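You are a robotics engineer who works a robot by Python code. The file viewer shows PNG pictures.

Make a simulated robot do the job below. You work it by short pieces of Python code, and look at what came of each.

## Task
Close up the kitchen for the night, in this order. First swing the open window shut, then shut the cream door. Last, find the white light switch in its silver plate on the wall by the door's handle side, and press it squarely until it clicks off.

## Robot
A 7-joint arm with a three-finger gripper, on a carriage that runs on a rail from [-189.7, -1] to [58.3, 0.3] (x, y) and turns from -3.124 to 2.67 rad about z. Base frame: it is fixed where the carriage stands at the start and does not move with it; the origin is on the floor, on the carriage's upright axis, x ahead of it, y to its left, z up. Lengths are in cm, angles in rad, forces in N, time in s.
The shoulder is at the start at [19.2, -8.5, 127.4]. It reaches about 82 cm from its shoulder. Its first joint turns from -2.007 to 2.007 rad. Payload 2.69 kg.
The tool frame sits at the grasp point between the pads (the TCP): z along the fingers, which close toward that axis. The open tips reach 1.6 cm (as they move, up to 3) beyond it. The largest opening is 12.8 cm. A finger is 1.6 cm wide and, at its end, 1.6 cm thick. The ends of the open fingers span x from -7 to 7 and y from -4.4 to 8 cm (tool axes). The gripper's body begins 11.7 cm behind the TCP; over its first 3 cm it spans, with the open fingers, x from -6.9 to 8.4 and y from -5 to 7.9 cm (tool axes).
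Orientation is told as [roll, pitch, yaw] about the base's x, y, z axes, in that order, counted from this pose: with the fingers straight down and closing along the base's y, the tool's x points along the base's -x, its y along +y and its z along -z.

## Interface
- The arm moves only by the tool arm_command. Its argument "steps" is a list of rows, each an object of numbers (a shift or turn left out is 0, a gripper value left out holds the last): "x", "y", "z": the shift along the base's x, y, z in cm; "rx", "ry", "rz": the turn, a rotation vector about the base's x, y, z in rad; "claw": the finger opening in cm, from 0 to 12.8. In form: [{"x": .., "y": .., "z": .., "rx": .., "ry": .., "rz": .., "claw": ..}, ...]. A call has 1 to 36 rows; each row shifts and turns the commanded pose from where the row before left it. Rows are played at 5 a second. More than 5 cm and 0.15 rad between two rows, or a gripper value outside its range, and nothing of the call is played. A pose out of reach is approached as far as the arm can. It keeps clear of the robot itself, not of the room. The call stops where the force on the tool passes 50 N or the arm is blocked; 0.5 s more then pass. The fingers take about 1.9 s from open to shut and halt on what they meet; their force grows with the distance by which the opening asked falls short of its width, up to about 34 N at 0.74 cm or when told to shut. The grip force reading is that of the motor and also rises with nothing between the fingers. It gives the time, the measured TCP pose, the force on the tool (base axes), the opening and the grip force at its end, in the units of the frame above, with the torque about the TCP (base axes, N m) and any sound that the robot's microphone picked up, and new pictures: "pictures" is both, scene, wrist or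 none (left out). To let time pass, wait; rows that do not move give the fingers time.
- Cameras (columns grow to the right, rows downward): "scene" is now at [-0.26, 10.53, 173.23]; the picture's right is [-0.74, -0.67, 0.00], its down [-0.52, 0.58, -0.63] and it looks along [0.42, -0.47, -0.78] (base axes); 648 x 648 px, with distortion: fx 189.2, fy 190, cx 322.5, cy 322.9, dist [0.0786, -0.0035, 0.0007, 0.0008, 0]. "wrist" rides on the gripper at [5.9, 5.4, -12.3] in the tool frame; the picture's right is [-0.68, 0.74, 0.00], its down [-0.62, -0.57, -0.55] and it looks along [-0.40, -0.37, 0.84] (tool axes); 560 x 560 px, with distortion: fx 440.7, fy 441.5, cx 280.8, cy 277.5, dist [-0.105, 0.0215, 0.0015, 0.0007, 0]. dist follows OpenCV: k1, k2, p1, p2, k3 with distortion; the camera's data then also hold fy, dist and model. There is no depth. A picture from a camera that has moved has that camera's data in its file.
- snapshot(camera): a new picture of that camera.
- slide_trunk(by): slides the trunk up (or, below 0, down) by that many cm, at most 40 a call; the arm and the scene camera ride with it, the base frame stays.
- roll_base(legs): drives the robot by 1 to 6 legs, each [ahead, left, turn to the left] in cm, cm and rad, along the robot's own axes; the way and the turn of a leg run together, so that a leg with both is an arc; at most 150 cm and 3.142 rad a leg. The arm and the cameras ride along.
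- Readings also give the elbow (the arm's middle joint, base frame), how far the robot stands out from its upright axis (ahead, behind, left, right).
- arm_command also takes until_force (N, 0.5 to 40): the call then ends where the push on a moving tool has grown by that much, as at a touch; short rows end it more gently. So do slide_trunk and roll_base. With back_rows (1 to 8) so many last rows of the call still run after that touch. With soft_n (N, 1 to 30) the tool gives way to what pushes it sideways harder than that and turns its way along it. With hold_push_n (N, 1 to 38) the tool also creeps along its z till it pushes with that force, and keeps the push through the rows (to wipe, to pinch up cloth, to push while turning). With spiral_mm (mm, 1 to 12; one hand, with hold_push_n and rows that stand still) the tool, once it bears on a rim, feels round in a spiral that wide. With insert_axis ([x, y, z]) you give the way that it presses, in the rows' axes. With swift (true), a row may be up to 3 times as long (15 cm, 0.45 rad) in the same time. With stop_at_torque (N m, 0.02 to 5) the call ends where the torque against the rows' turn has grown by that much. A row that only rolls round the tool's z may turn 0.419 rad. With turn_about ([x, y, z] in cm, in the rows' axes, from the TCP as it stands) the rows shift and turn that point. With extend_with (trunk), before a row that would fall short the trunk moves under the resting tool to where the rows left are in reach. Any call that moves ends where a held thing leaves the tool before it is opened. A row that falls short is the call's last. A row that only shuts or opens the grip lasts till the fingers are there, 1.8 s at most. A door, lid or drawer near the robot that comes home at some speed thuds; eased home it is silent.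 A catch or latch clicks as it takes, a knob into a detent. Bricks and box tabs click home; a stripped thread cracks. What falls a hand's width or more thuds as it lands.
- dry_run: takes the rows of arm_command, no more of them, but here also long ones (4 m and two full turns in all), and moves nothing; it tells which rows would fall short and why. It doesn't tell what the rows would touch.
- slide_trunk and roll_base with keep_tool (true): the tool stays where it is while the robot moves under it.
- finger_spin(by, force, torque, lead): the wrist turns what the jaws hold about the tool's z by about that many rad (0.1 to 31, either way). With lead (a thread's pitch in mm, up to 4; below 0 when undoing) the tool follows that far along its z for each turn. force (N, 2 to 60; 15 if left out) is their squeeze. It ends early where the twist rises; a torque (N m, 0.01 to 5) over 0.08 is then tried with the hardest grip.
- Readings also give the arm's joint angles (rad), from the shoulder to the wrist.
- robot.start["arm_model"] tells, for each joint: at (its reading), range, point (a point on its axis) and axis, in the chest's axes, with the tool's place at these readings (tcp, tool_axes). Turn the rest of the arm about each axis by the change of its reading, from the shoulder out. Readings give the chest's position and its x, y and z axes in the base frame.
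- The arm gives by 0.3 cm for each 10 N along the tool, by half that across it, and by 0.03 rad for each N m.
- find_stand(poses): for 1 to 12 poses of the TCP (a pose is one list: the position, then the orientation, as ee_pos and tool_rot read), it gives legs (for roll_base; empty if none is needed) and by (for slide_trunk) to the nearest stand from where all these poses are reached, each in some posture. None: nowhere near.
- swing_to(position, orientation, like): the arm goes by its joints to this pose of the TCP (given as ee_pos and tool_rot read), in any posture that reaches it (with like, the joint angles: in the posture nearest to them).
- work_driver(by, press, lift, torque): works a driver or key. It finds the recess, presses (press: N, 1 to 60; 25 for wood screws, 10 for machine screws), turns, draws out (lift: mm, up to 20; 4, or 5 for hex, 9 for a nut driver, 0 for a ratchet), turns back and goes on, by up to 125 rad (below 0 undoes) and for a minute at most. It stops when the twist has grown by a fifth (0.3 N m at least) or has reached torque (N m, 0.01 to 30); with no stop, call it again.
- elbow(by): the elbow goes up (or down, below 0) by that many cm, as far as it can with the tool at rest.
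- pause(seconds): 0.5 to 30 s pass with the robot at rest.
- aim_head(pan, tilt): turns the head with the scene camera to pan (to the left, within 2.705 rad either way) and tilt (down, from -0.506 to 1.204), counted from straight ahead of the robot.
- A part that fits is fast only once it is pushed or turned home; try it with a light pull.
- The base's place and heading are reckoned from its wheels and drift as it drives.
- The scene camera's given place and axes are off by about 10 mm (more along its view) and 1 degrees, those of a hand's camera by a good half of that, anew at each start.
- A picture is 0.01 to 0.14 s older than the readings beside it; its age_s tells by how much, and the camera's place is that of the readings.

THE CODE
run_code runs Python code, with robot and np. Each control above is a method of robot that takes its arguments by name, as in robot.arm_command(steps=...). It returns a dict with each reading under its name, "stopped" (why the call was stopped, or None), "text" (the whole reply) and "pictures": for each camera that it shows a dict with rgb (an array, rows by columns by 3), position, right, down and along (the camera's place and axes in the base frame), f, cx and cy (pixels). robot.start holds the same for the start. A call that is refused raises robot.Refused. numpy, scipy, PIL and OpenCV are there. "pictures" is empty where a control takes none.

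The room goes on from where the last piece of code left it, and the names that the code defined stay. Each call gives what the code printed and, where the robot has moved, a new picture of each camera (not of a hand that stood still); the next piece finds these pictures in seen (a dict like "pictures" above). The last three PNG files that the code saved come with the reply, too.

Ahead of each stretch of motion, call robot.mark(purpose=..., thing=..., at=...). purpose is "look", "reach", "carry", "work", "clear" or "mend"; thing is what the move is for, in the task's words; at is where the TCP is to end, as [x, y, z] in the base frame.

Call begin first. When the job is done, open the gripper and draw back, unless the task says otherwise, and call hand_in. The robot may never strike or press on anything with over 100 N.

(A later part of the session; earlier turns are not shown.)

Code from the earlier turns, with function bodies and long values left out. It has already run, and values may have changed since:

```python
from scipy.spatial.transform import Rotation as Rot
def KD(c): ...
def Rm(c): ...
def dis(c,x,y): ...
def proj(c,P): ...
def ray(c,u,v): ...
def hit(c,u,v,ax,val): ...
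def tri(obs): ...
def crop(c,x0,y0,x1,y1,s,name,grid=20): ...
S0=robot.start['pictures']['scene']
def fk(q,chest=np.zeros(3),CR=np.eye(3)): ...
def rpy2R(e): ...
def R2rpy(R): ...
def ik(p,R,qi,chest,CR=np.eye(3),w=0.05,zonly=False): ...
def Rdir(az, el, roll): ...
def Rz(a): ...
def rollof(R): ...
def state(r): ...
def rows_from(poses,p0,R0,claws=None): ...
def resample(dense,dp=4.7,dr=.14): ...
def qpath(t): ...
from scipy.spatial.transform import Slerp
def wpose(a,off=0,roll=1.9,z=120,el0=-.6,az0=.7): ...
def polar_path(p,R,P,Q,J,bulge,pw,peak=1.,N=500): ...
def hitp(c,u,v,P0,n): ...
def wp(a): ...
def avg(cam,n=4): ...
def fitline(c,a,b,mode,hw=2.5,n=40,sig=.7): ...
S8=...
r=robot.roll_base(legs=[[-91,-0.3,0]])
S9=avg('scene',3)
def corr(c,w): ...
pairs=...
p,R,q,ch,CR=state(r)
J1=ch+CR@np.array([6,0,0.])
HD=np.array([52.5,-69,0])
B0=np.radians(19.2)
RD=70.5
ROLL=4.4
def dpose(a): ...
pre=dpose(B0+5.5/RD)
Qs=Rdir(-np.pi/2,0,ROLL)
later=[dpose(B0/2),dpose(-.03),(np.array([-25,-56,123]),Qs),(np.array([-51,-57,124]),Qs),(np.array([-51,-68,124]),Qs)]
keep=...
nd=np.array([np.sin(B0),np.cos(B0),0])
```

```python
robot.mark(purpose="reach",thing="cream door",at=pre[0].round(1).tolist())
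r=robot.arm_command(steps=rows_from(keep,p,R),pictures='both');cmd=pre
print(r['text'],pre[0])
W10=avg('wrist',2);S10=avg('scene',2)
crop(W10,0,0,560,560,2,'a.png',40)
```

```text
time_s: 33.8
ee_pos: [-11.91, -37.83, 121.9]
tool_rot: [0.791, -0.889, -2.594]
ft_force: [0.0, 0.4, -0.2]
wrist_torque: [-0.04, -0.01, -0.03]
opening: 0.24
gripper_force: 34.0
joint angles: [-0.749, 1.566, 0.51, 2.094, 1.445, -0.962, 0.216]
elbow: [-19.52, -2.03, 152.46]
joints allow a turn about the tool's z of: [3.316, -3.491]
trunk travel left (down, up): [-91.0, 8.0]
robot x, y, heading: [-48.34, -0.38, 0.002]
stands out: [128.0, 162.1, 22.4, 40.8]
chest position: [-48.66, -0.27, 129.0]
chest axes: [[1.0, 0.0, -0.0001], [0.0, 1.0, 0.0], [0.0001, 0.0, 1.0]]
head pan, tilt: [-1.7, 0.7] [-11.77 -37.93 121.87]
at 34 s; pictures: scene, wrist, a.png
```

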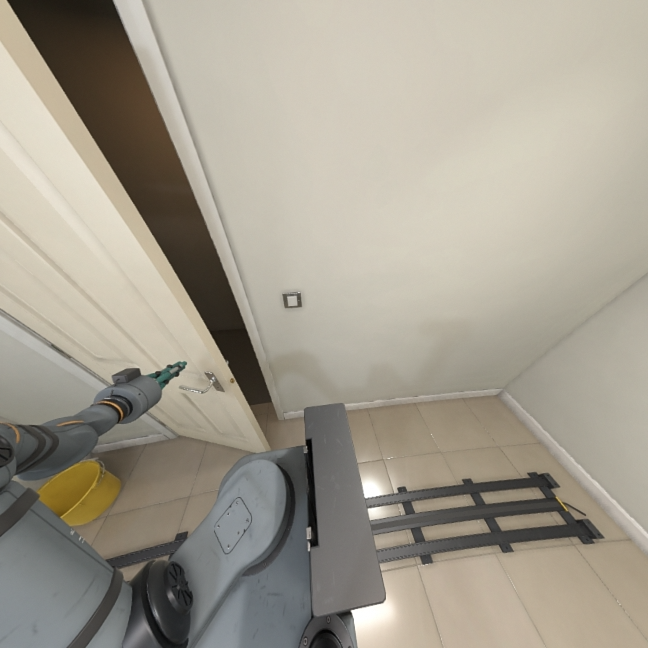

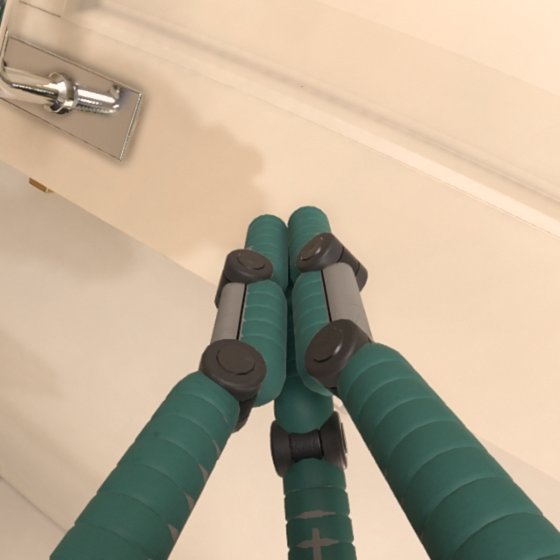

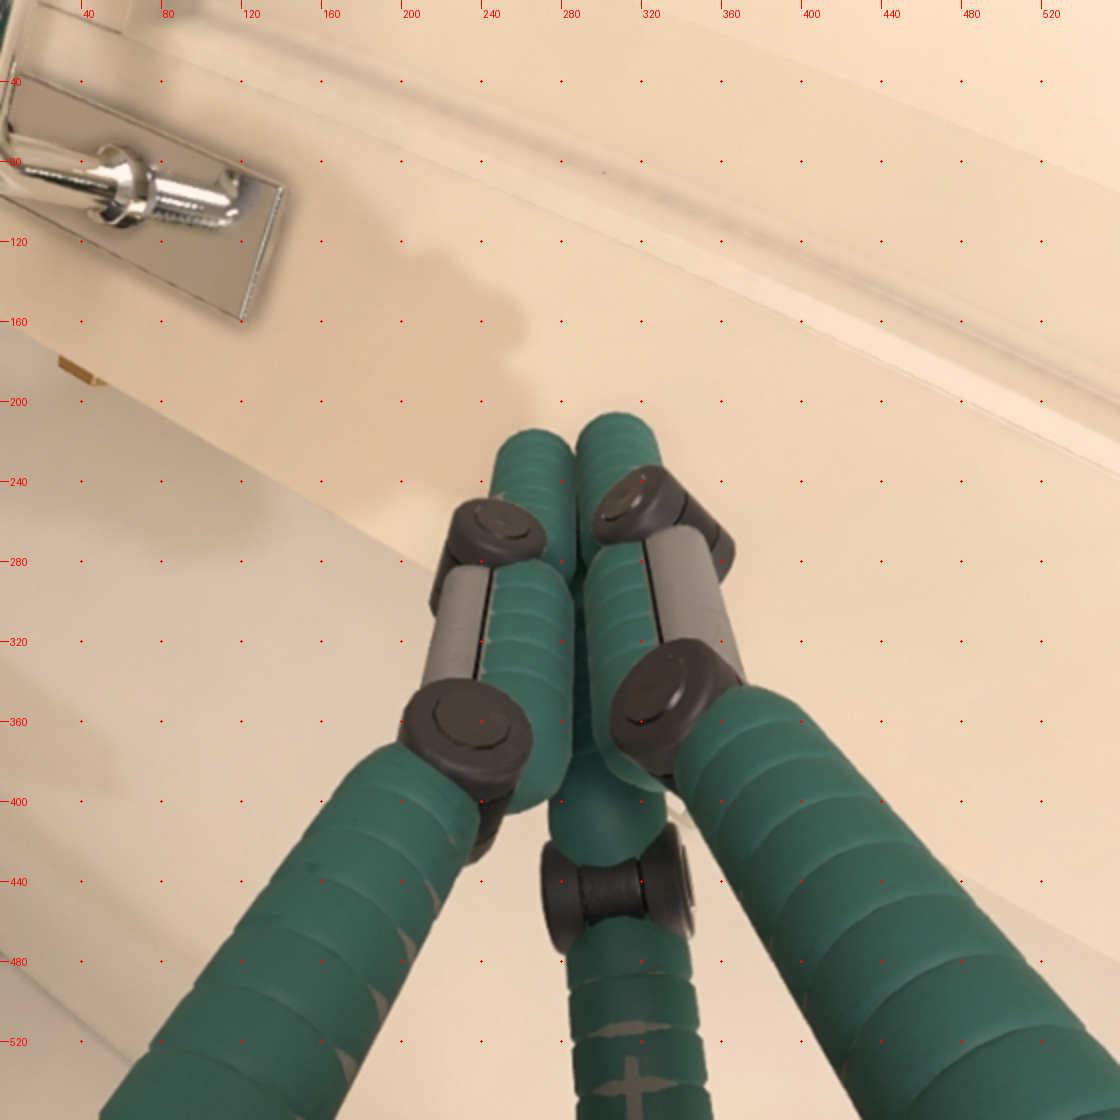

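```python
p,R,q,ch,CR=state(r)
WC=[-np.radians(1.1),0,0]
td=np.array([-np.cos(B0),np.sin(B0),0])
X,e=tri([(corr(S10,WC),211.5,372),(W10,120,159)]);off=(X-HD)@nd;print(X,e,off)
print('tip in scene',proj(corr(S10,WC),p+3*R[:,2]))
for uv in ((200,277),(540,463),(400,167),(120,159),(141,93)):
    Y=hitp(W10,*uv,HD+(off-.6)*nd,nd);print(uv,Y,((Y-HD)@td).round(1))
print((p+3*R[:,2]-HD)@td,(p+3*R[:,2]-HD)@nd)
a_s=B0+5.5/RD;a_e=6.0/RD
st=np.r_[1.3,1.2,.8,.6,.5,.5,.5,.6,.7,.9,1.1,[1.3]*9,1.1,.9,.7,.5];s=np.cumsum(st)/st.sum()
print((a_s-a_e)*RD,st.sum())
poses=[dpose(a_s+(a_e-a_s)*k) for k in s]
rows=rows_from(poses,*cmd)
t=robot.dry_run(steps=rows+[dict(y=-8)])['text'];print(t)
if t.startswith('every') and abs(off-.6)<2:
    robot.mark(purpose="work",thing="cream door",at=poses[-1][0].round(1).tolist())
    r=robot.arm_command(steps=rows,pictures='both');cmd=poses[-1]
    print(r['text'],cmd[0])
    W11=r['pictures']['wrist']
```

```text
[-16.51 -45.85 106.81] [[-0.1, -0.7], [-4.7, 0.5]] -0.8371776025673343
tip in scene [176.49 362.65]
(200, 277) [-20.79 -45.   114.83] 77.1
(540, 463) [-20.4  -45.14 136.58] 76.7
(400, 167) [-10.63 -48.54 122.81] 66.3
(120, 159) [-16.71 -46.42 106.67] 72.8
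(141, 93) [-12.62 -47.84 106.74] 68.5
70.47041811784563 5.6340484796093415
23.124776754995242 23.6
every row is in reach
time_s: 39.0
ee_pos: [-17.95, -59.85, 121.25]
tool_rot: [1.161, -1.008, -2.783]
ft_force: [-1.2, 0.8, 0.2]
wrist_torque: [-0.05, 0.0, 0.01]
opening: 0.24
gripper_force: 34.0
joint angles: [-0.476, 1.785, 0.908, 1.63, 0.597, -0.906, 0.557]
elbow: [-22.2, -16.73, 144.58]
joints allow a turn about the tool's z of: [3.142, -3.84]
trunk travel left (down, up): [-91.0, 8.0]
robot x, y, heading: [-48.34, -0.38, 0.002]
stands out: [128.0, 162.1, 22.5, 62.6]
chest position: [-48.63, -0.22, 129.33]
chest axes: [[1.0, 0.0, 0.0002], [0.0, 1.0, -0.0003], [-0.0002, 0.0003, 1.0]]
head pan, tilt: [-1.7, 0.7] [-17.78 -59.98 121.16]
at 39 s; pictures: scene, wrist
```

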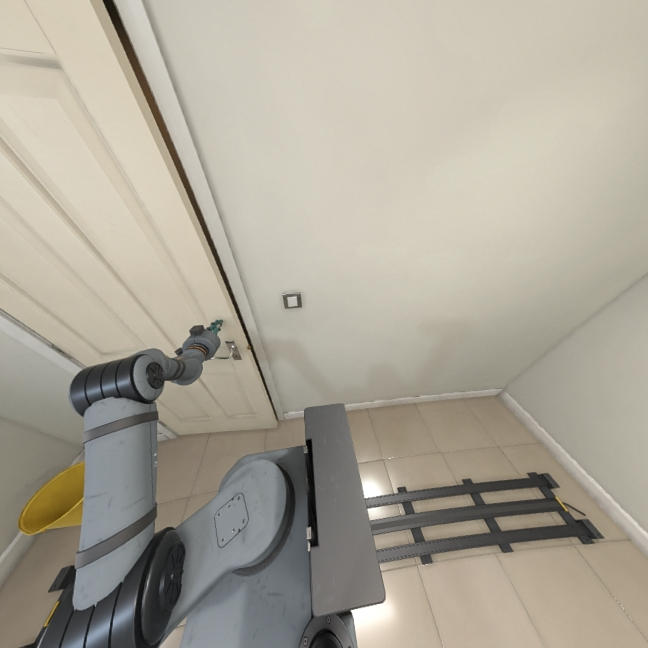

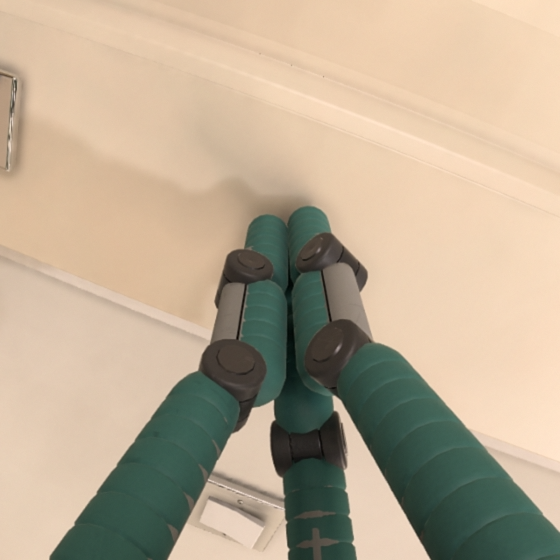

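```python
W11=avg('wrist',3)
rows=[dict(y=-.48,x=-.03)]*7+[dict(y=-.35)]*20
robot.mark(purpose="work",thing="cream door",at=[-18,-67,121.2])
r=robot.arm_command(steps=rows,until_force=28,pictures='both')
print(r['text'])
S12=avg('scene',3);W12=avg('wrist',2)
crop(S12,120,220,400,500,4,'a.png',10)
crop(W11,170,450,310,560,8,'b.png',10)
```

```text
time_s: 43.7
ee_pos: [-18.21, -66.03, 121.2]
tool_rot: [1.161, -1.007, -2.789]
ft_force: [-2.5, 11.5, 4.3]
wrist_torque: [-0.19, 0.06, -0.11]
opening: 0.24
gripper_force: 31.3
joint angles: [-0.265, 1.62, 0.986, 1.433, 0.55, -0.764, 0.487]
elbow: [-22.18, -21.39, 142.36]
joints allow a turn about the tool's z of: [4.538, -3.665]
trunk travel left (down, up): [-91.0, 8.0]
robot x, y, heading: [-48.34, -0.38, 0.002]
stands out: [128.0, 162.1, 22.8, 68.8]
chest position: [-48.58, 0.02, 129.39]
chest axes: [[1.0, -0.0003, 0.0004], [0.0003, 1.0, -0.0024], [-0.0004, 0.0024, 1.0]]
head pan, tilt: [-1.7, 0.7]
stopped in row 21: the force on the tool changed by as much as was asked; the commanded pose now lies on the row's line, as far along as the tool got
at 44 s; pictures: scene, wrist, a.png, b.png
```

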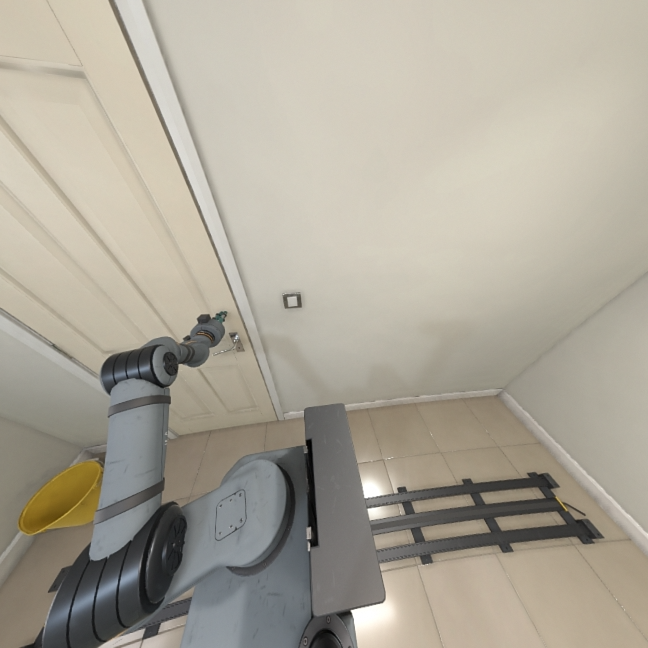

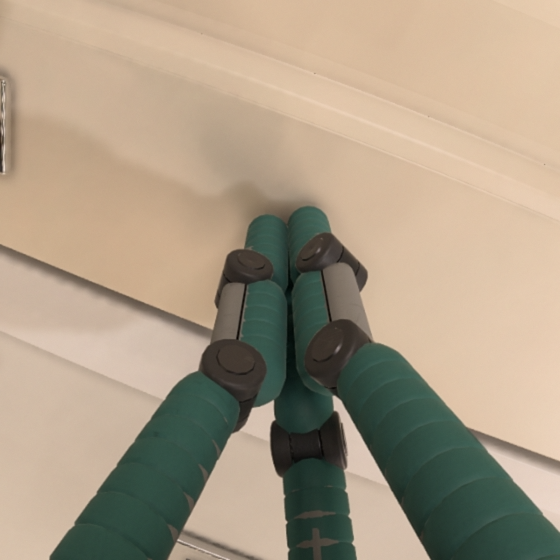

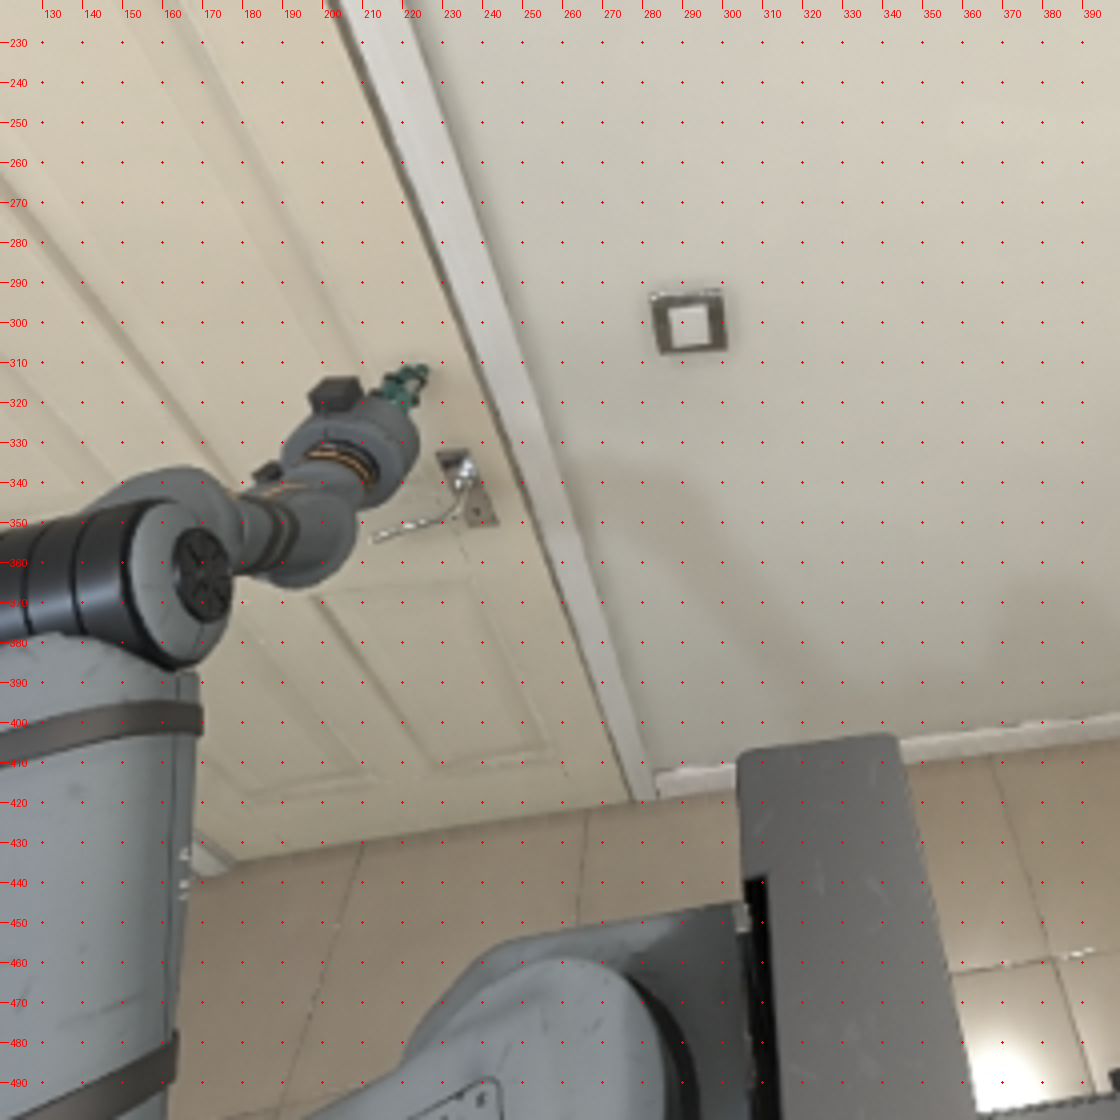

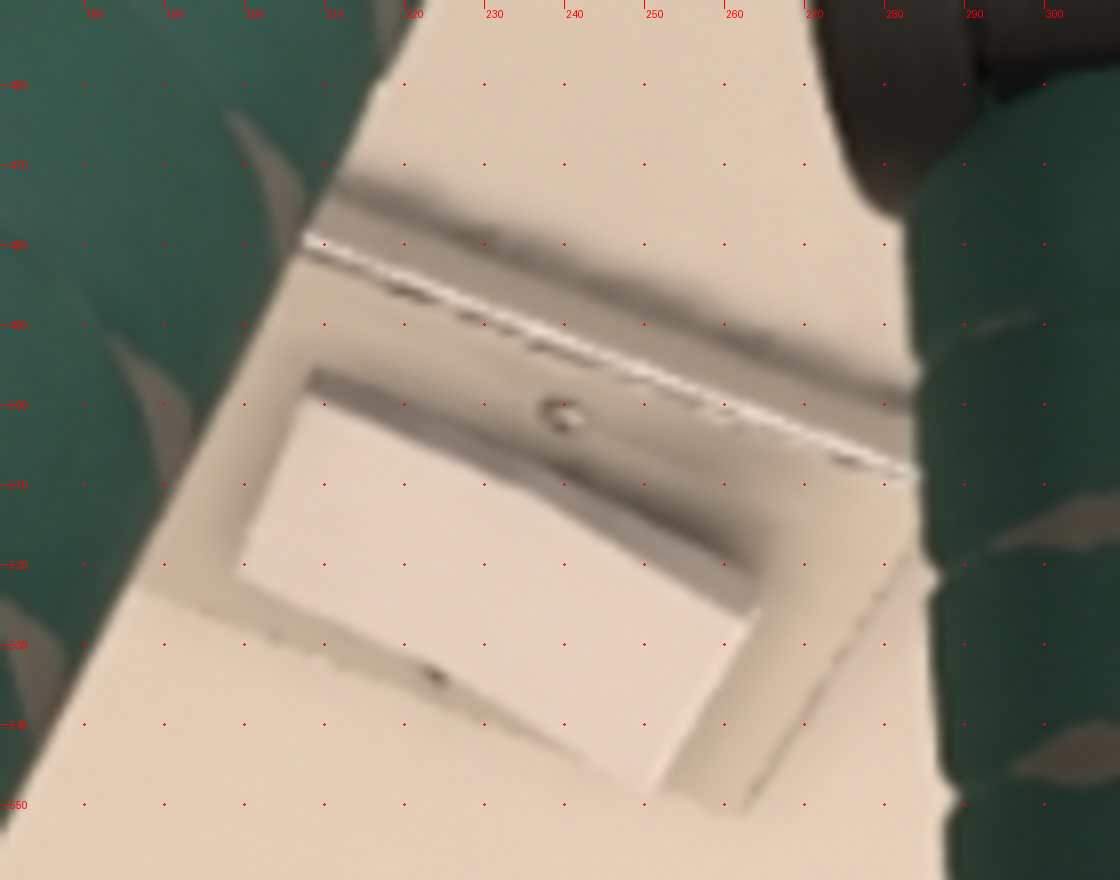

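```python
print(r.keys())
S12=avg('scene',6);C=corr(S12,WC)
def line_on(c,N,z):
    # line where the plane (camera, N) meets height z: y at x=-22 and x=52
    f=lambda x:c['position'][1]-(N[0]*(x-c['position'][0])+N[2]*(z-c['position'][2]))/N[1]
    return round(f(-22),2),round(f(52),2),round(np.degrees(np.arctan((f(-22)-f(52))/74)),2)
db=fitline(C,(181,434),(275,420),'down');print('door bottom',db[1:],line_on(C,db[0],1))
for a,b in (((347,410.3),(495,395.7)),((286,418.3),(302,416.3))):
    sk=fitline(C,a,b,'down');print('skirt',sk[1:],line_on(C,sk[0],0))
C9=corr(S9,WC)
sk=fitline(C9,(95,452.3),(165,440),'down');print('skirtL',sk[1:],line_on(C9,sk[0],0))
db9=fitline(C9,(181,435),(252,451.8),'down');print('open door bottom',db9[1:],line_on(C9,db9[0],1))
crop(S12,0,0,220,220,5,'a.png',10)
crop(S12,160,320,310,450,8,'b.png',10)
crop(W12,0,200,260,460,4,'c.png',20)
print(tri([(C,292,300.8),(W11,230,522)]))
```

```text
dict_keys(['stopped', 'text', 'time_s', 'ee_pos', 'tool_rot', 'ft_force', 'wrist_torque', 'opening', 'gripper_force', 'joint angles', 'elbow', "joints allow a turn about the tool's z of", 'trunk travel left (down, up)', 'robot x, y, heading', 'stands out', 'chest position', 'chest axes', 'head pan, tilt', 'stopped in row 21', 'pictures'])
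door bottom (np.float64(0.06), 36) (np.float64(-69.18), np.float64(-70.37), np.float64(0.92))
skirt (np.float64(0.08), 39) (np.float64(-69.04), np.float64(-68.8), np.float64(-0.18))
skirt (np.float64(0.06), 40) (np.float64(-69.05), np.float64(-68.67), np.float64(-0.29))
skirtL (np.float64(0.07), 38) (np.float64(-69.01), np.float64(-68.79), np.float64(-0.17))
open door bottom (np.float64(0.06), 40) (np.float64(-43.85), np.float64(-70.66), np.float64(19.92))
(array([-50.95, -69.26, 124.01]), [[-0.7, -1.4], [-7.6, 2.8]])
at 44 s; pictures: a.png, b.png, c.png
```

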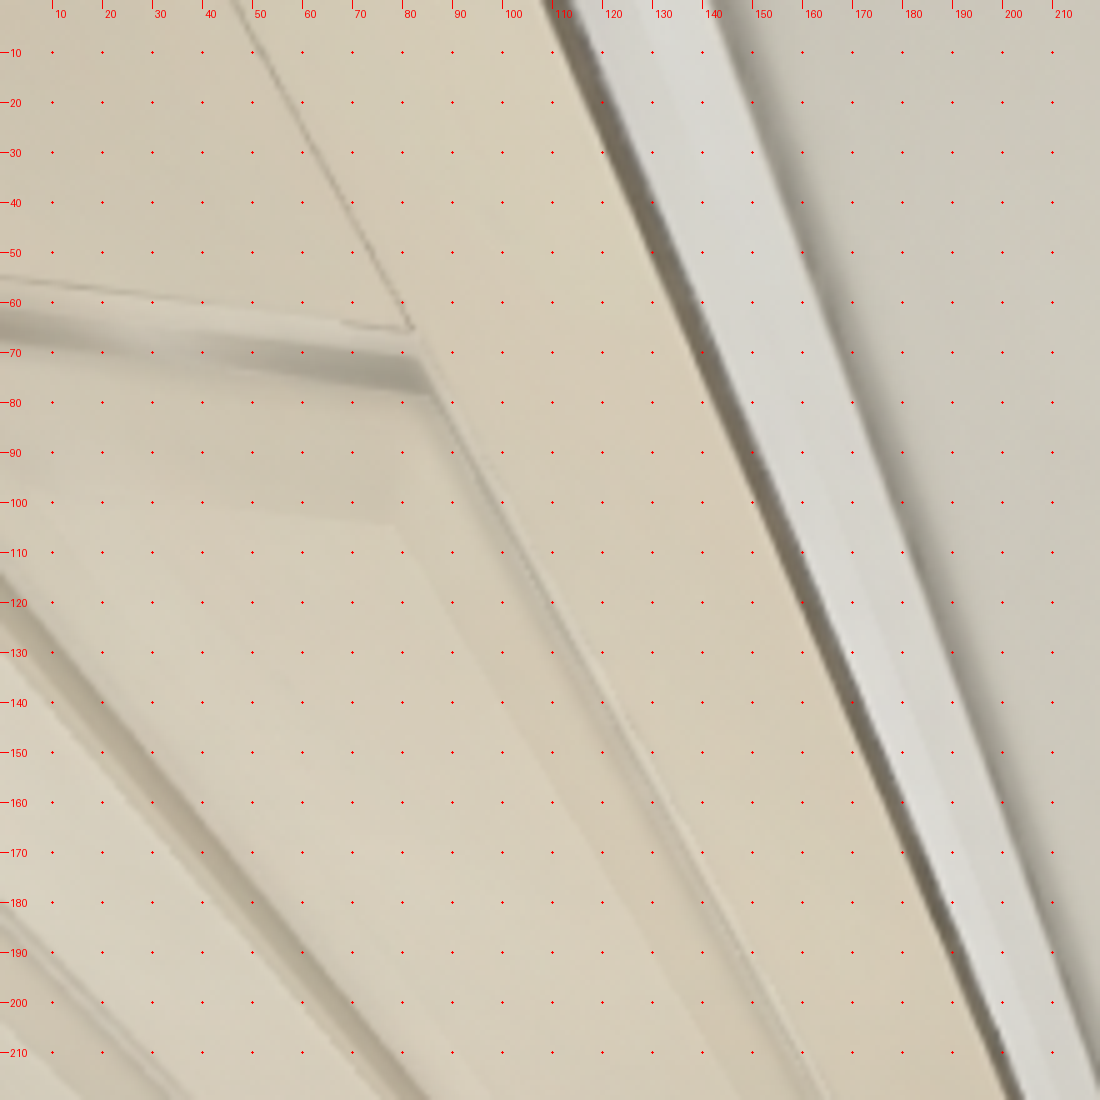

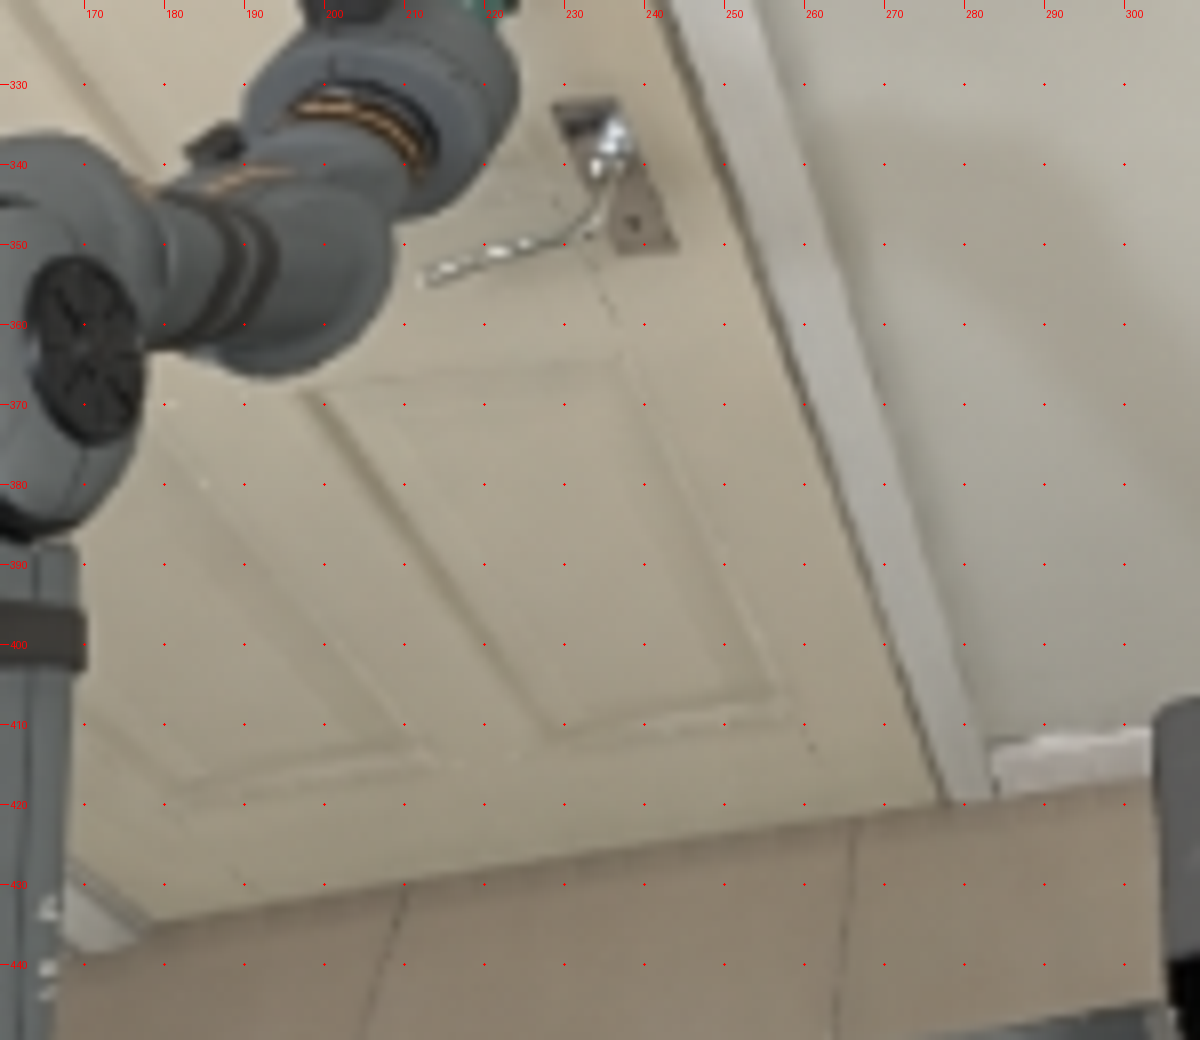

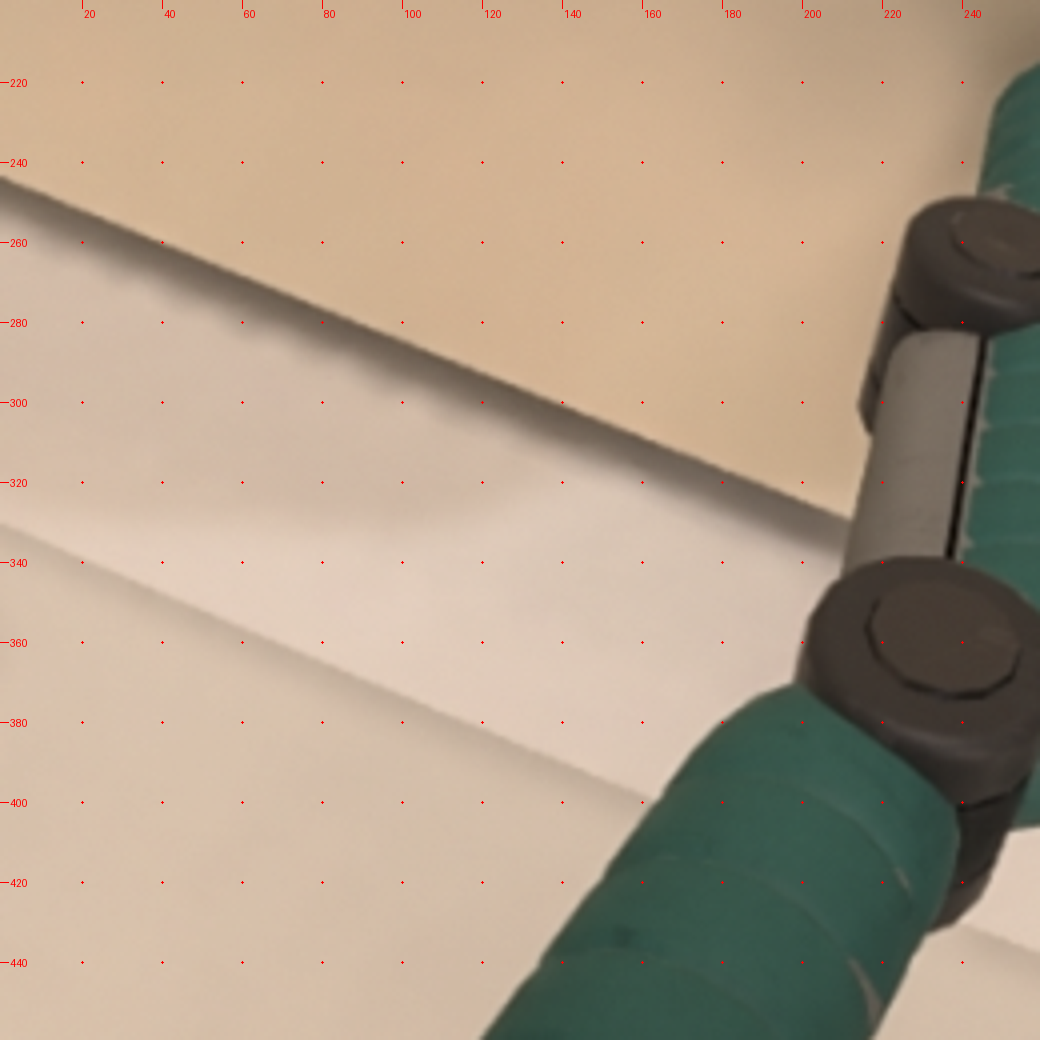

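```python
crop(W10,15,160,70,210,16,'a.png',0)
crop(S0,448,372,478,400,28,'b.png',0)
crop(S9,218,366,248,394,28,'c.png',0)
for uv in ((29,178),(29,182),(46,192),(52,191)):
    Y=hitp(W10,*uv,HD-2.5*nd,nd);print(uv,Y,((Y-HD)@td).round(1))
```

```text
(29, 178) [-21.68 -45.81  98.2 ] 77.7
(29, 182) [-21.95 -45.72  98.29] 78.0
(46, 192) [-21.94 -45.72 100.19] 78.0
(52, 191) [-21.64 -45.83 100.74] 77.6
at 44 s; pictures: a.png, b.png, c.png
```

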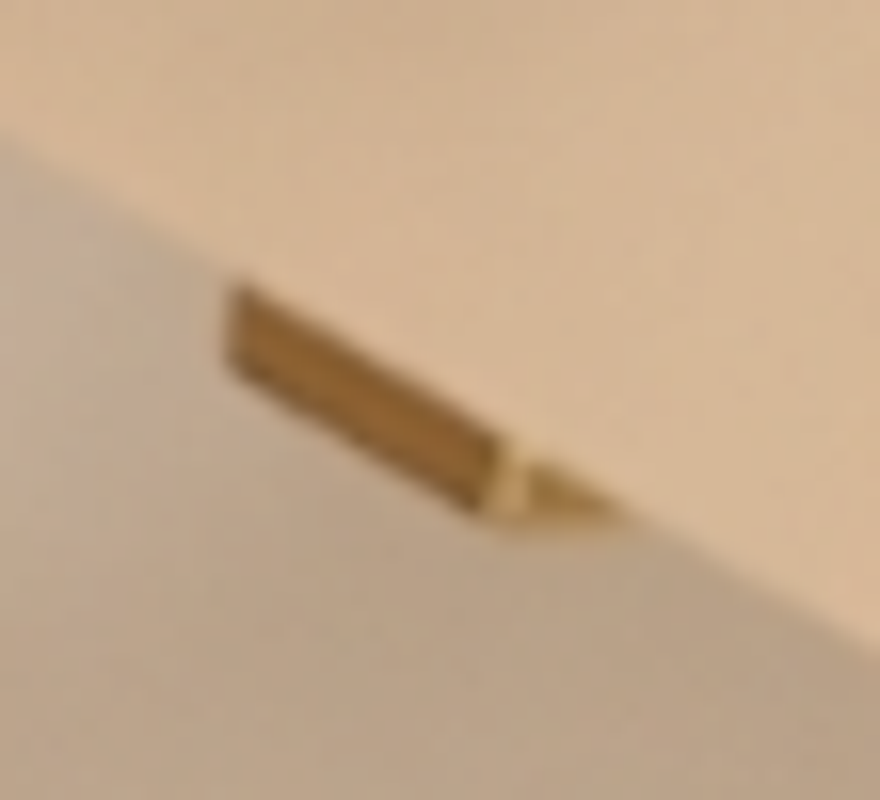

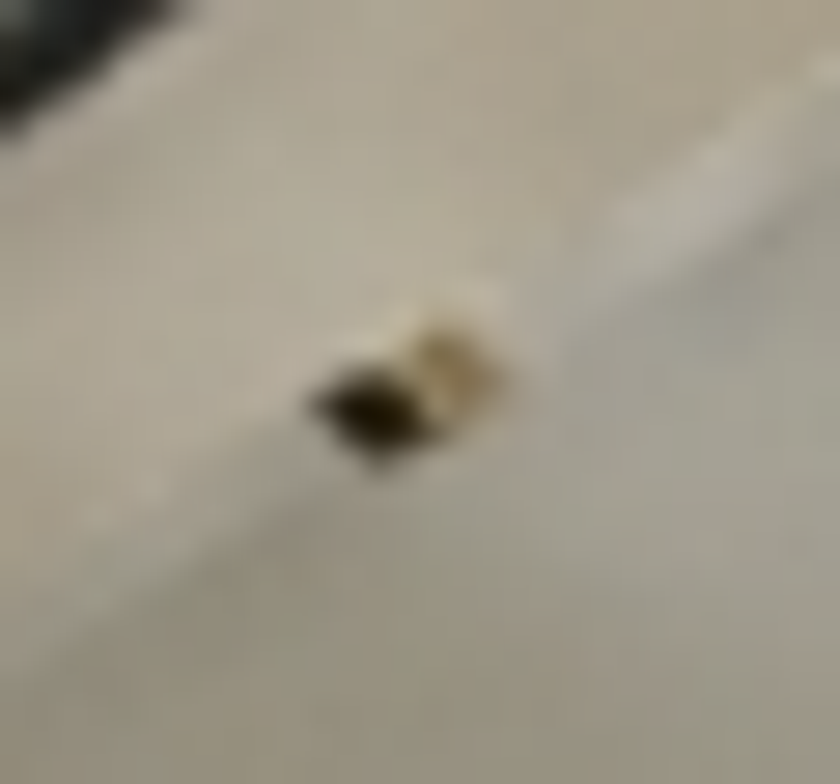

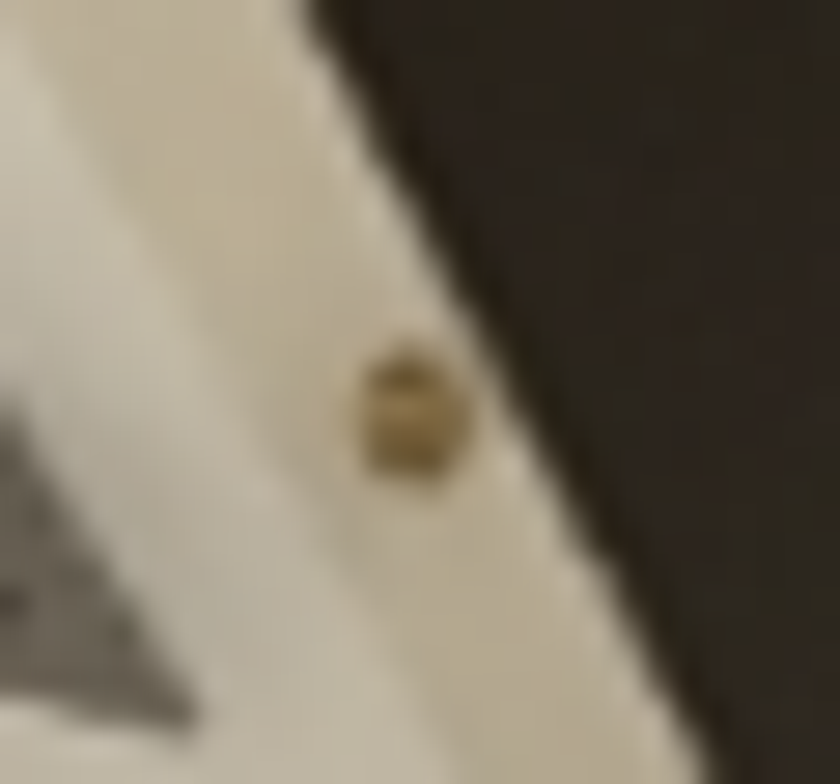

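```python
robot.mark(purpose="work",thing="cream door",at=[-18.2,-67.4,121.2])
r=robot.arm_command(steps=[dict(y=-.22)]*15,until_force=33,pictures='both')
print(r['text'])
S13=avg('scene',5);C=corr(S13,WC)
db=fitline(C,(181,434),(275,419.5),'down');print('door bottom',db[1:],line_on(C,db[0],1))
sk=fitline(C,(347,410.3),(495,395.7),'down');print('skirt',sk[1:],line_on(C,sk[0],0))
crop(S13,160,320,310,450,8,'b.png',10)
```

```text
time_s: 46.8
ee_pos: [-17.88, -67.06, 120.69]
tool_rot: [1.149, -1.004, -2.784]
ft_force: [-0.2, -0.1, 0.0]
wrist_torque: [0.01, -0.02, -0.05]
opening: 0.24
gripper_force: 34.4
joint angles: [-0.234, 1.585, 1.005, 1.403, 0.56, -0.745, 0.471]
elbow: [-21.54, -22.21, 141.65]
joints allow a turn about the tool's z of: [4.538, -3.665]
trunk travel left (down, up): [-91.0, 8.0]
robot x, y, heading: [-48.34, -0.38, 0.002]
stands out: [128.0, 162.1, 22.5, 69.8]
chest position: [-48.75, -0.08, 129.26]
chest axes: [[1.0, -0.0002, 0.0003], [0.0002, 1.0, -0.0007], [-0.0003, 0.0007, 1.0]]
head pan, tilt: [-1.7, 0.7]
heard: click, thud
stopped in row 12: the force on the tool changed by as much as was asked; the commanded pose now lies on the row's line, as far along as the tool got
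door bottom (np.float64(0.06), 39) (np.float64(-70.58), np.float64(-70.26), np.float64(-0.25))
skirt (np.float64(0.1), 40) (np.float64(-69.08), np.float64(-68.86), np.float64(-0.17))
at 47 s; pictures: scene, wrist, b.png
```

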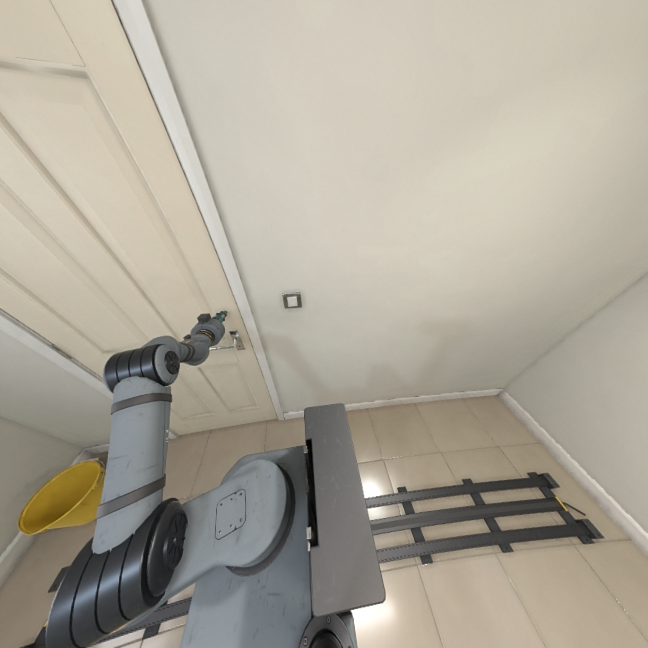

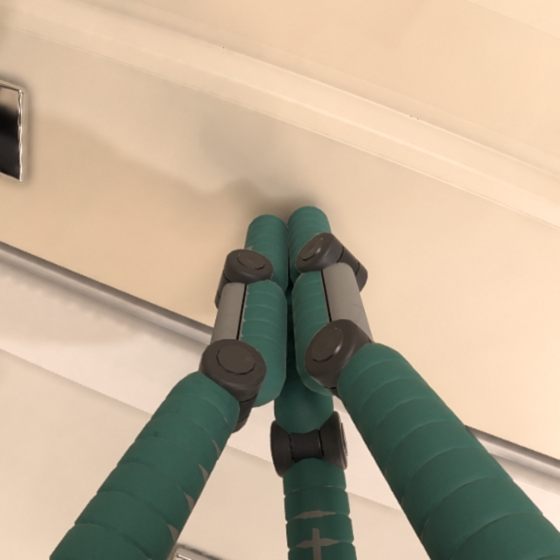

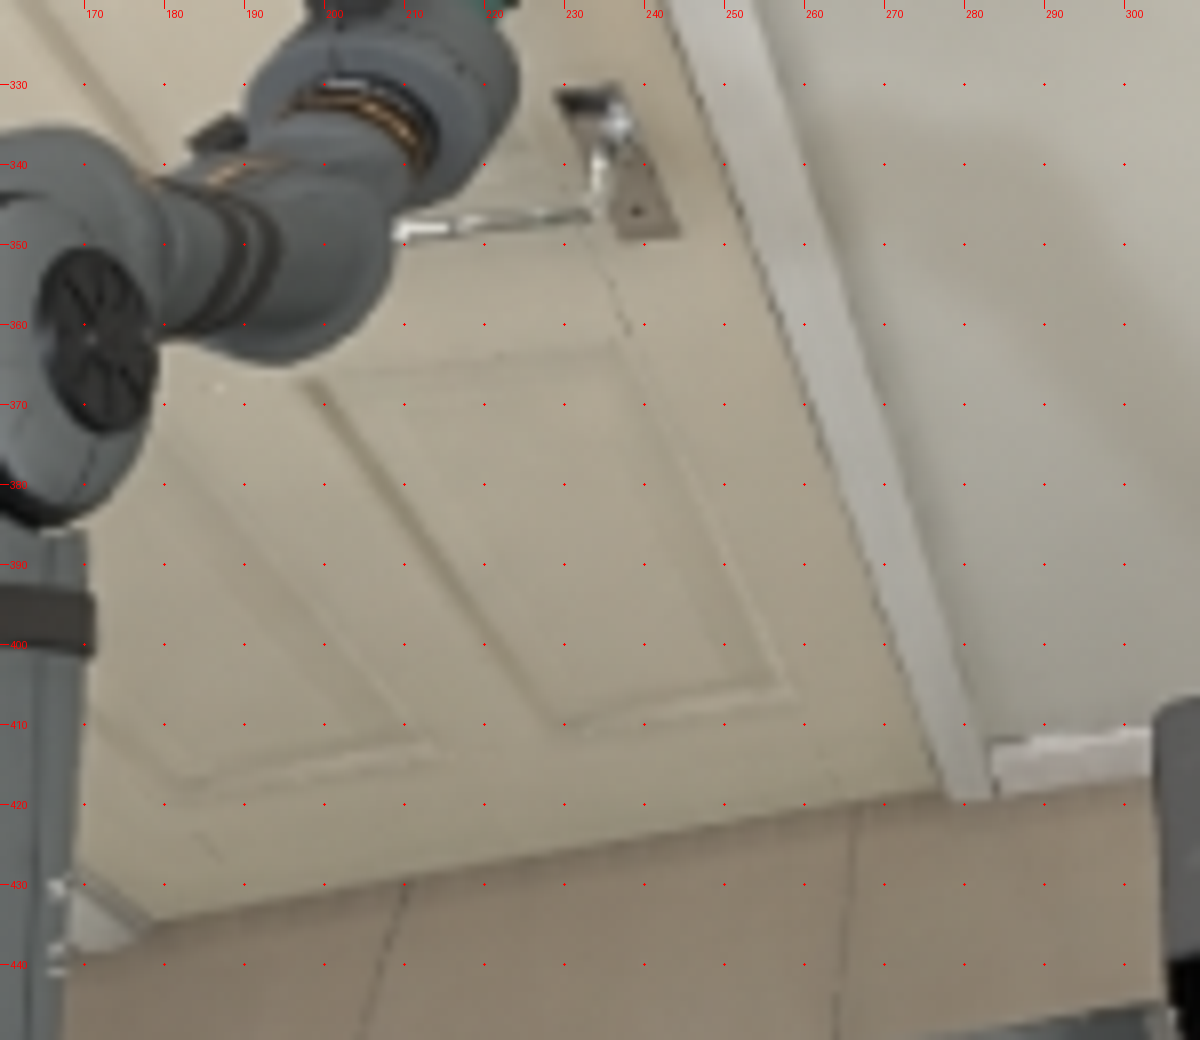

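```python
p,R,q,ch,CR=state(r)
for uv,y in (((207.7,498.8),-69.2),((199,521),-69.2),((263.5,527),-68.9),((250,550),-68.9),((239.7,501.3),-69.5)): print(hit(W11,*uv,1,y))
Qs=Rdir(-np.pi/2,-.02,4.407);Ps=np.array([-51,-58,125.7])
sl=Slerp([0,1],Rot.from_matrix([R,Qs]))
c1=p+[-1,11,1];c2=Ps+[12,2,-.5]
dense=[((1-t)**3*p+3*t*(1-t)**2*c1+3*t*t*(1-t)*c2+t**3*Ps,sl(t).as_matrix()) for t in np.linspace(0,1,400)]
poses,_=resample(dense,dp=3.6)
print(np.array([P for P,Q in poses]))
rows=rows_from(poses,p,R)
t=robot.dry_run(steps=rows+[dict(y=-10)])['text'];print(t)
if t.startswith('every'):
    robot.mark(purpose="reach",thing="white light switch",at=Ps.tolist())
    r=robot.arm_command(steps=rows,pictures='both');print(r['text'])
    W14=avg('wrist',3)
    crop(W14,160,40,420,300,4,'a.png',10)
```

```text
[-47.66 -69.2  121.85]
[-51.78 -69.2  121.86]
[-48.14 -68.9  127.37]
[-52.81 -68.9  127.38]
[-46.67 -69.5  124.54]
[[-18.87 -63.81 121.1 ]
 [-21.1  -61.23 121.67]
 [-24.   -59.48 122.28]
 [-27.19 -58.35 122.86]
 [-30.47 -57.63 123.41]
 [-33.87 -57.2  123.93]
 [-37.3  -57.02 124.4 ]
 [-40.77 -57.02 124.83]
 [-44.19 -57.19 125.2 ]
 [-47.57 -57.52 125.5 ]
 [-51.   -58.   125.7 ]]
every row is in reach
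time_s: 49.5
ee_pos: [-51.18, -57.84, 125.56]
tool_rot: [1.531, -1.045, -3.104]
ft_force: [-0.8, 1.2, 0.5]
wrist_torque: [0.03, 0.01, -0.02]
opening: 0.24
gripper_force: 34.1
joint angles: [0.234, 2.082, 0.819, 1.941, -0.351, -1.517, 1.236]
elbow: [-43.4, -21.12, 146.23]
joints allow a turn about the tool's z of: [1.745, -4.189]
trunk travel left (down, up): [-91.0, 8.0]
robot x, y, heading: [-48.34, -0.38, 0.002]
stands out: [128.0, 162.1, 22.4, 60.3]
chest position: [-48.69, -0.09, 129.3]
chest axes: [[1.0, 0.0, 0.0002], [0.0, 1.0, -0.0002], [-0.0002, 0.0002, 1.0]]
head pan, tilt: [-1.7, 0.7]
at 49 s; pictures: scene, wrist, a.png
```

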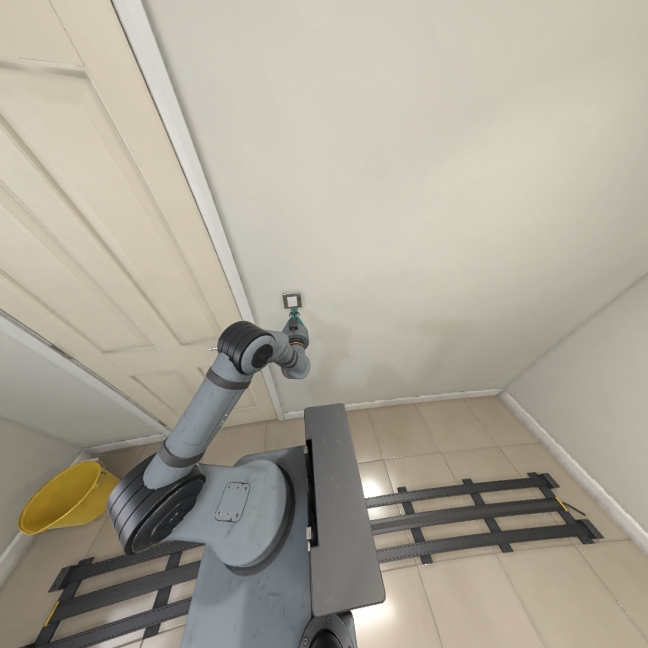

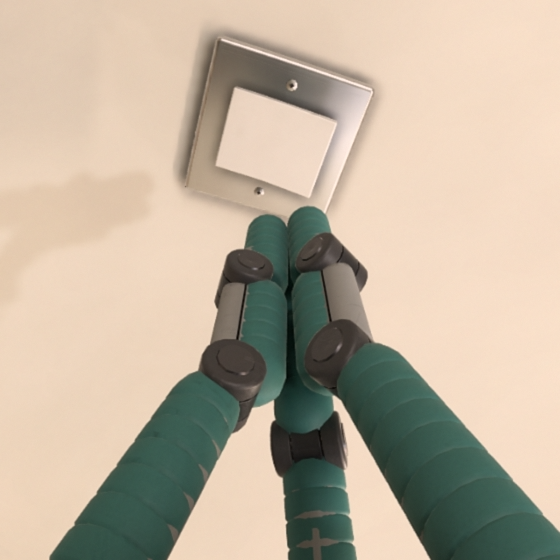

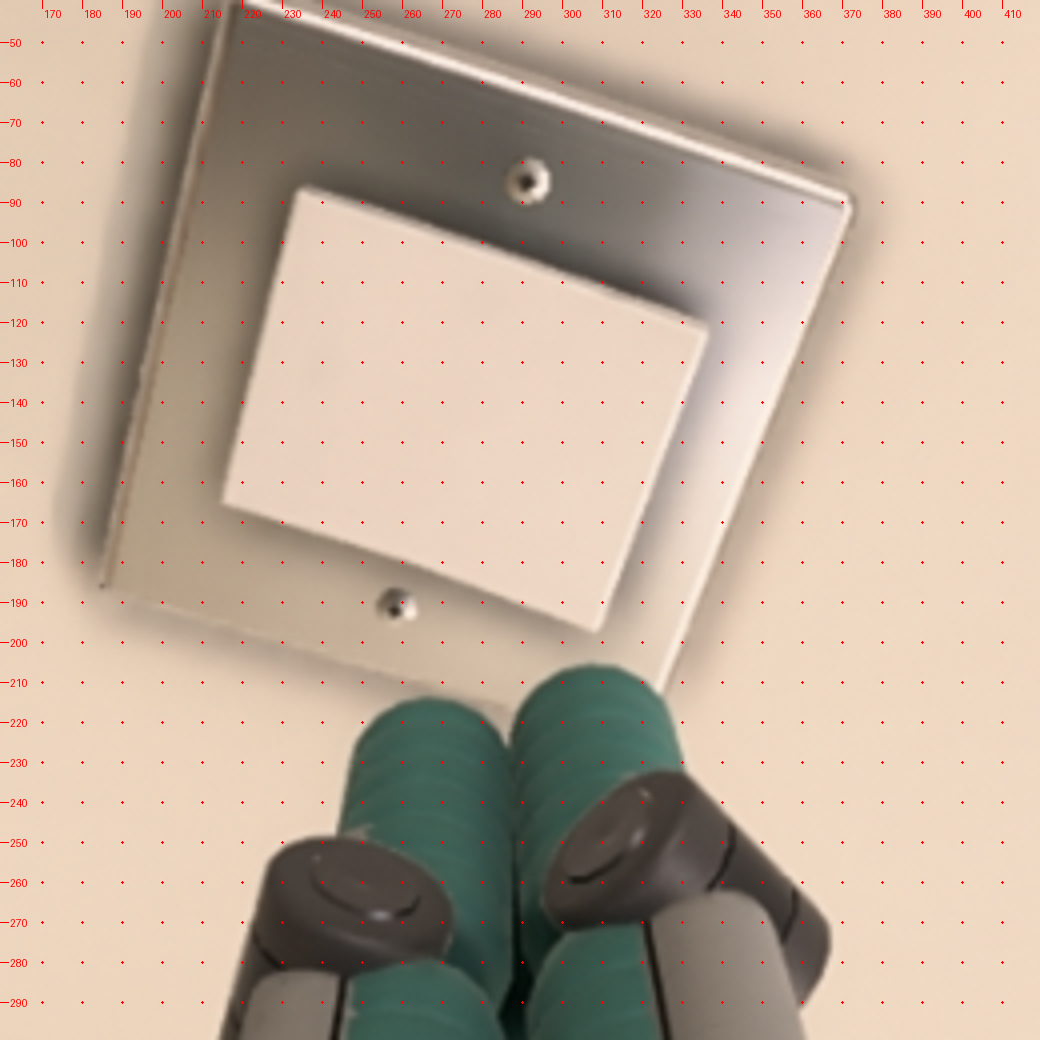

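```python
p,R,q,ch,CR=state(r)
pp=dict(BL=((207.7,498.8),(233.5,87.5)),BR=((199,521),(214.7,165)),TL=((263.5,527),(336.3,122)),TR=((250.5,549.5),(308.7,197.5)),s1=((239.7,501.3),(291.3,85)),s2=((223.7,534),(258.3,191.7)))
X={}
for n,(a,b) in pp.items():
    X[n],e=tri([(W11,*a),(W14,*b)]);print(n,X[n],e,hit(W14,*b,1,X[n][1]))
print('tcp',p,rollof(R))
for a in (90,-30,210):
    c=p+R@[.95*np.cos(np.radians(a)),.95*np.sin(np.radians(a)),2.3];print(a,c,proj(W14,c))
print([ (R.T@(hitp(W14,*uv,p+2.3*R[:,2],R[:,2])-p)) for uv in ((267.3,233.5),(307.8,225.3))])
```

```text
BL [-48.12 -69.47 121.81] [[-0.4, -0.0], [0.7, 0.1]] [-48.12 -69.47 121.77]
BR [-52.55 -69.6  121.83] [[-0.4, -0.0], [0.6, 0.1]] [-52.55 -69.6  121.8 ]
TL [-48.06 -68.85 127.37] [[0.2, 0.2], [-0.4, -0.2]] [-48.06 -68.85 127.39]
TR [-52.5  -68.8  127.39] [[0.2, 0.2], [-0.4, -0.2]] [-52.5  -68.8  127.41]
s1 [-47.15 -69.8  124.6 ] [[0.2, 0.2], [-0.4, -0.1]] [-47.15 -69.8  124.62]
s2 [-53.43 -69.76 124.6 ] [[0.2, 0.2], [-0.5, -0.2]] [-53.42 -69.76 124.63]
tcp [-51.18 -57.84 125.56] [-1.57 -0.02 -1.87]
90 [-50.35 -60.15 125.99] [300.45 224.39]
-30 [-51.17 -60.12 124.56] [257.57 232.92]
210 [-52.   -60.15 125.99] [286.83 260.57]
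[array([ 0.56, -0.22,  2.3 ]), array([-0.21,  1.13,  2.3 ])]
at 49 s; pictures: none, as the robot has not moved
```

```python
robot.mark(purpose="reach",thing="white light switch",at=[-50.3,-64.3,125.8])
r=robot.arm_command(steps=[dict(x=.35,y=-2,z=.1,rx=-.008),dict(x=.35,y=-2.2,z=.1,rx=-.007),dict(x=.12,y=-1.5),dict(y=-.8)])
print(r['ee_pos'],r['ft_force'],r['stopped'])
p=np.array(r['ee_pos']);dx=float(np.clip(-50.3-p[0],-.4,.4));dz=float(np.clip(125.8-p[2],-.4,.4))
robot.mark(purpose="work",thing="white light switch",at=[-50.3,-66.4,125.8])
r=robot.arm_command(steps=[dict(y=-.4,x=dx/2,z=dz/2)]*2+[dict(y=-.22)]*12,until_force=12,pictures='both')
print(r['text'])
```

```text
[-50.49, -64.61, 125.86] [0.1, 0.0, -0.1] None
time_s: 53.6
ee_pos: [-50.07, -65.79, 125.82]
tool_rot: [1.54, -1.047, -3.109]
ft_force: [0.4, 4.6, 0.6]
wrist_torque: [0.04, 0.02, 0.01]
opening: 0.24
gripper_force: 30.7
joint angles: [0.333, 1.84, 0.901, 1.707, -0.312, -1.326, 1.222]
elbow: [-41.95, -25.42, 144.31]
joints allow a turn about the tool's z of: [1.745, -4.189]
trunk travel left (down, up): [-91.1, 7.9]
robot x, y, heading: [-48.34, -0.38, 0.002]
stands out: [128.0, 162.1, 22.6, 68.3]
chest position: [-48.62, -0.07, 129.26]
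chest axes: [[1.0, 0.0, 0.0], [0.0, 1.0, -0.001], [0.0, 0.001, 1.0]]
head pan, tilt: [-1.7, 0.7]
heard: click, click
stopped in row 9: the force on the tool changed by as much as was asked; the commanded pose now lies on the row's line, as far along as the tool got
at 54 s; pictures: scene, wrist
```

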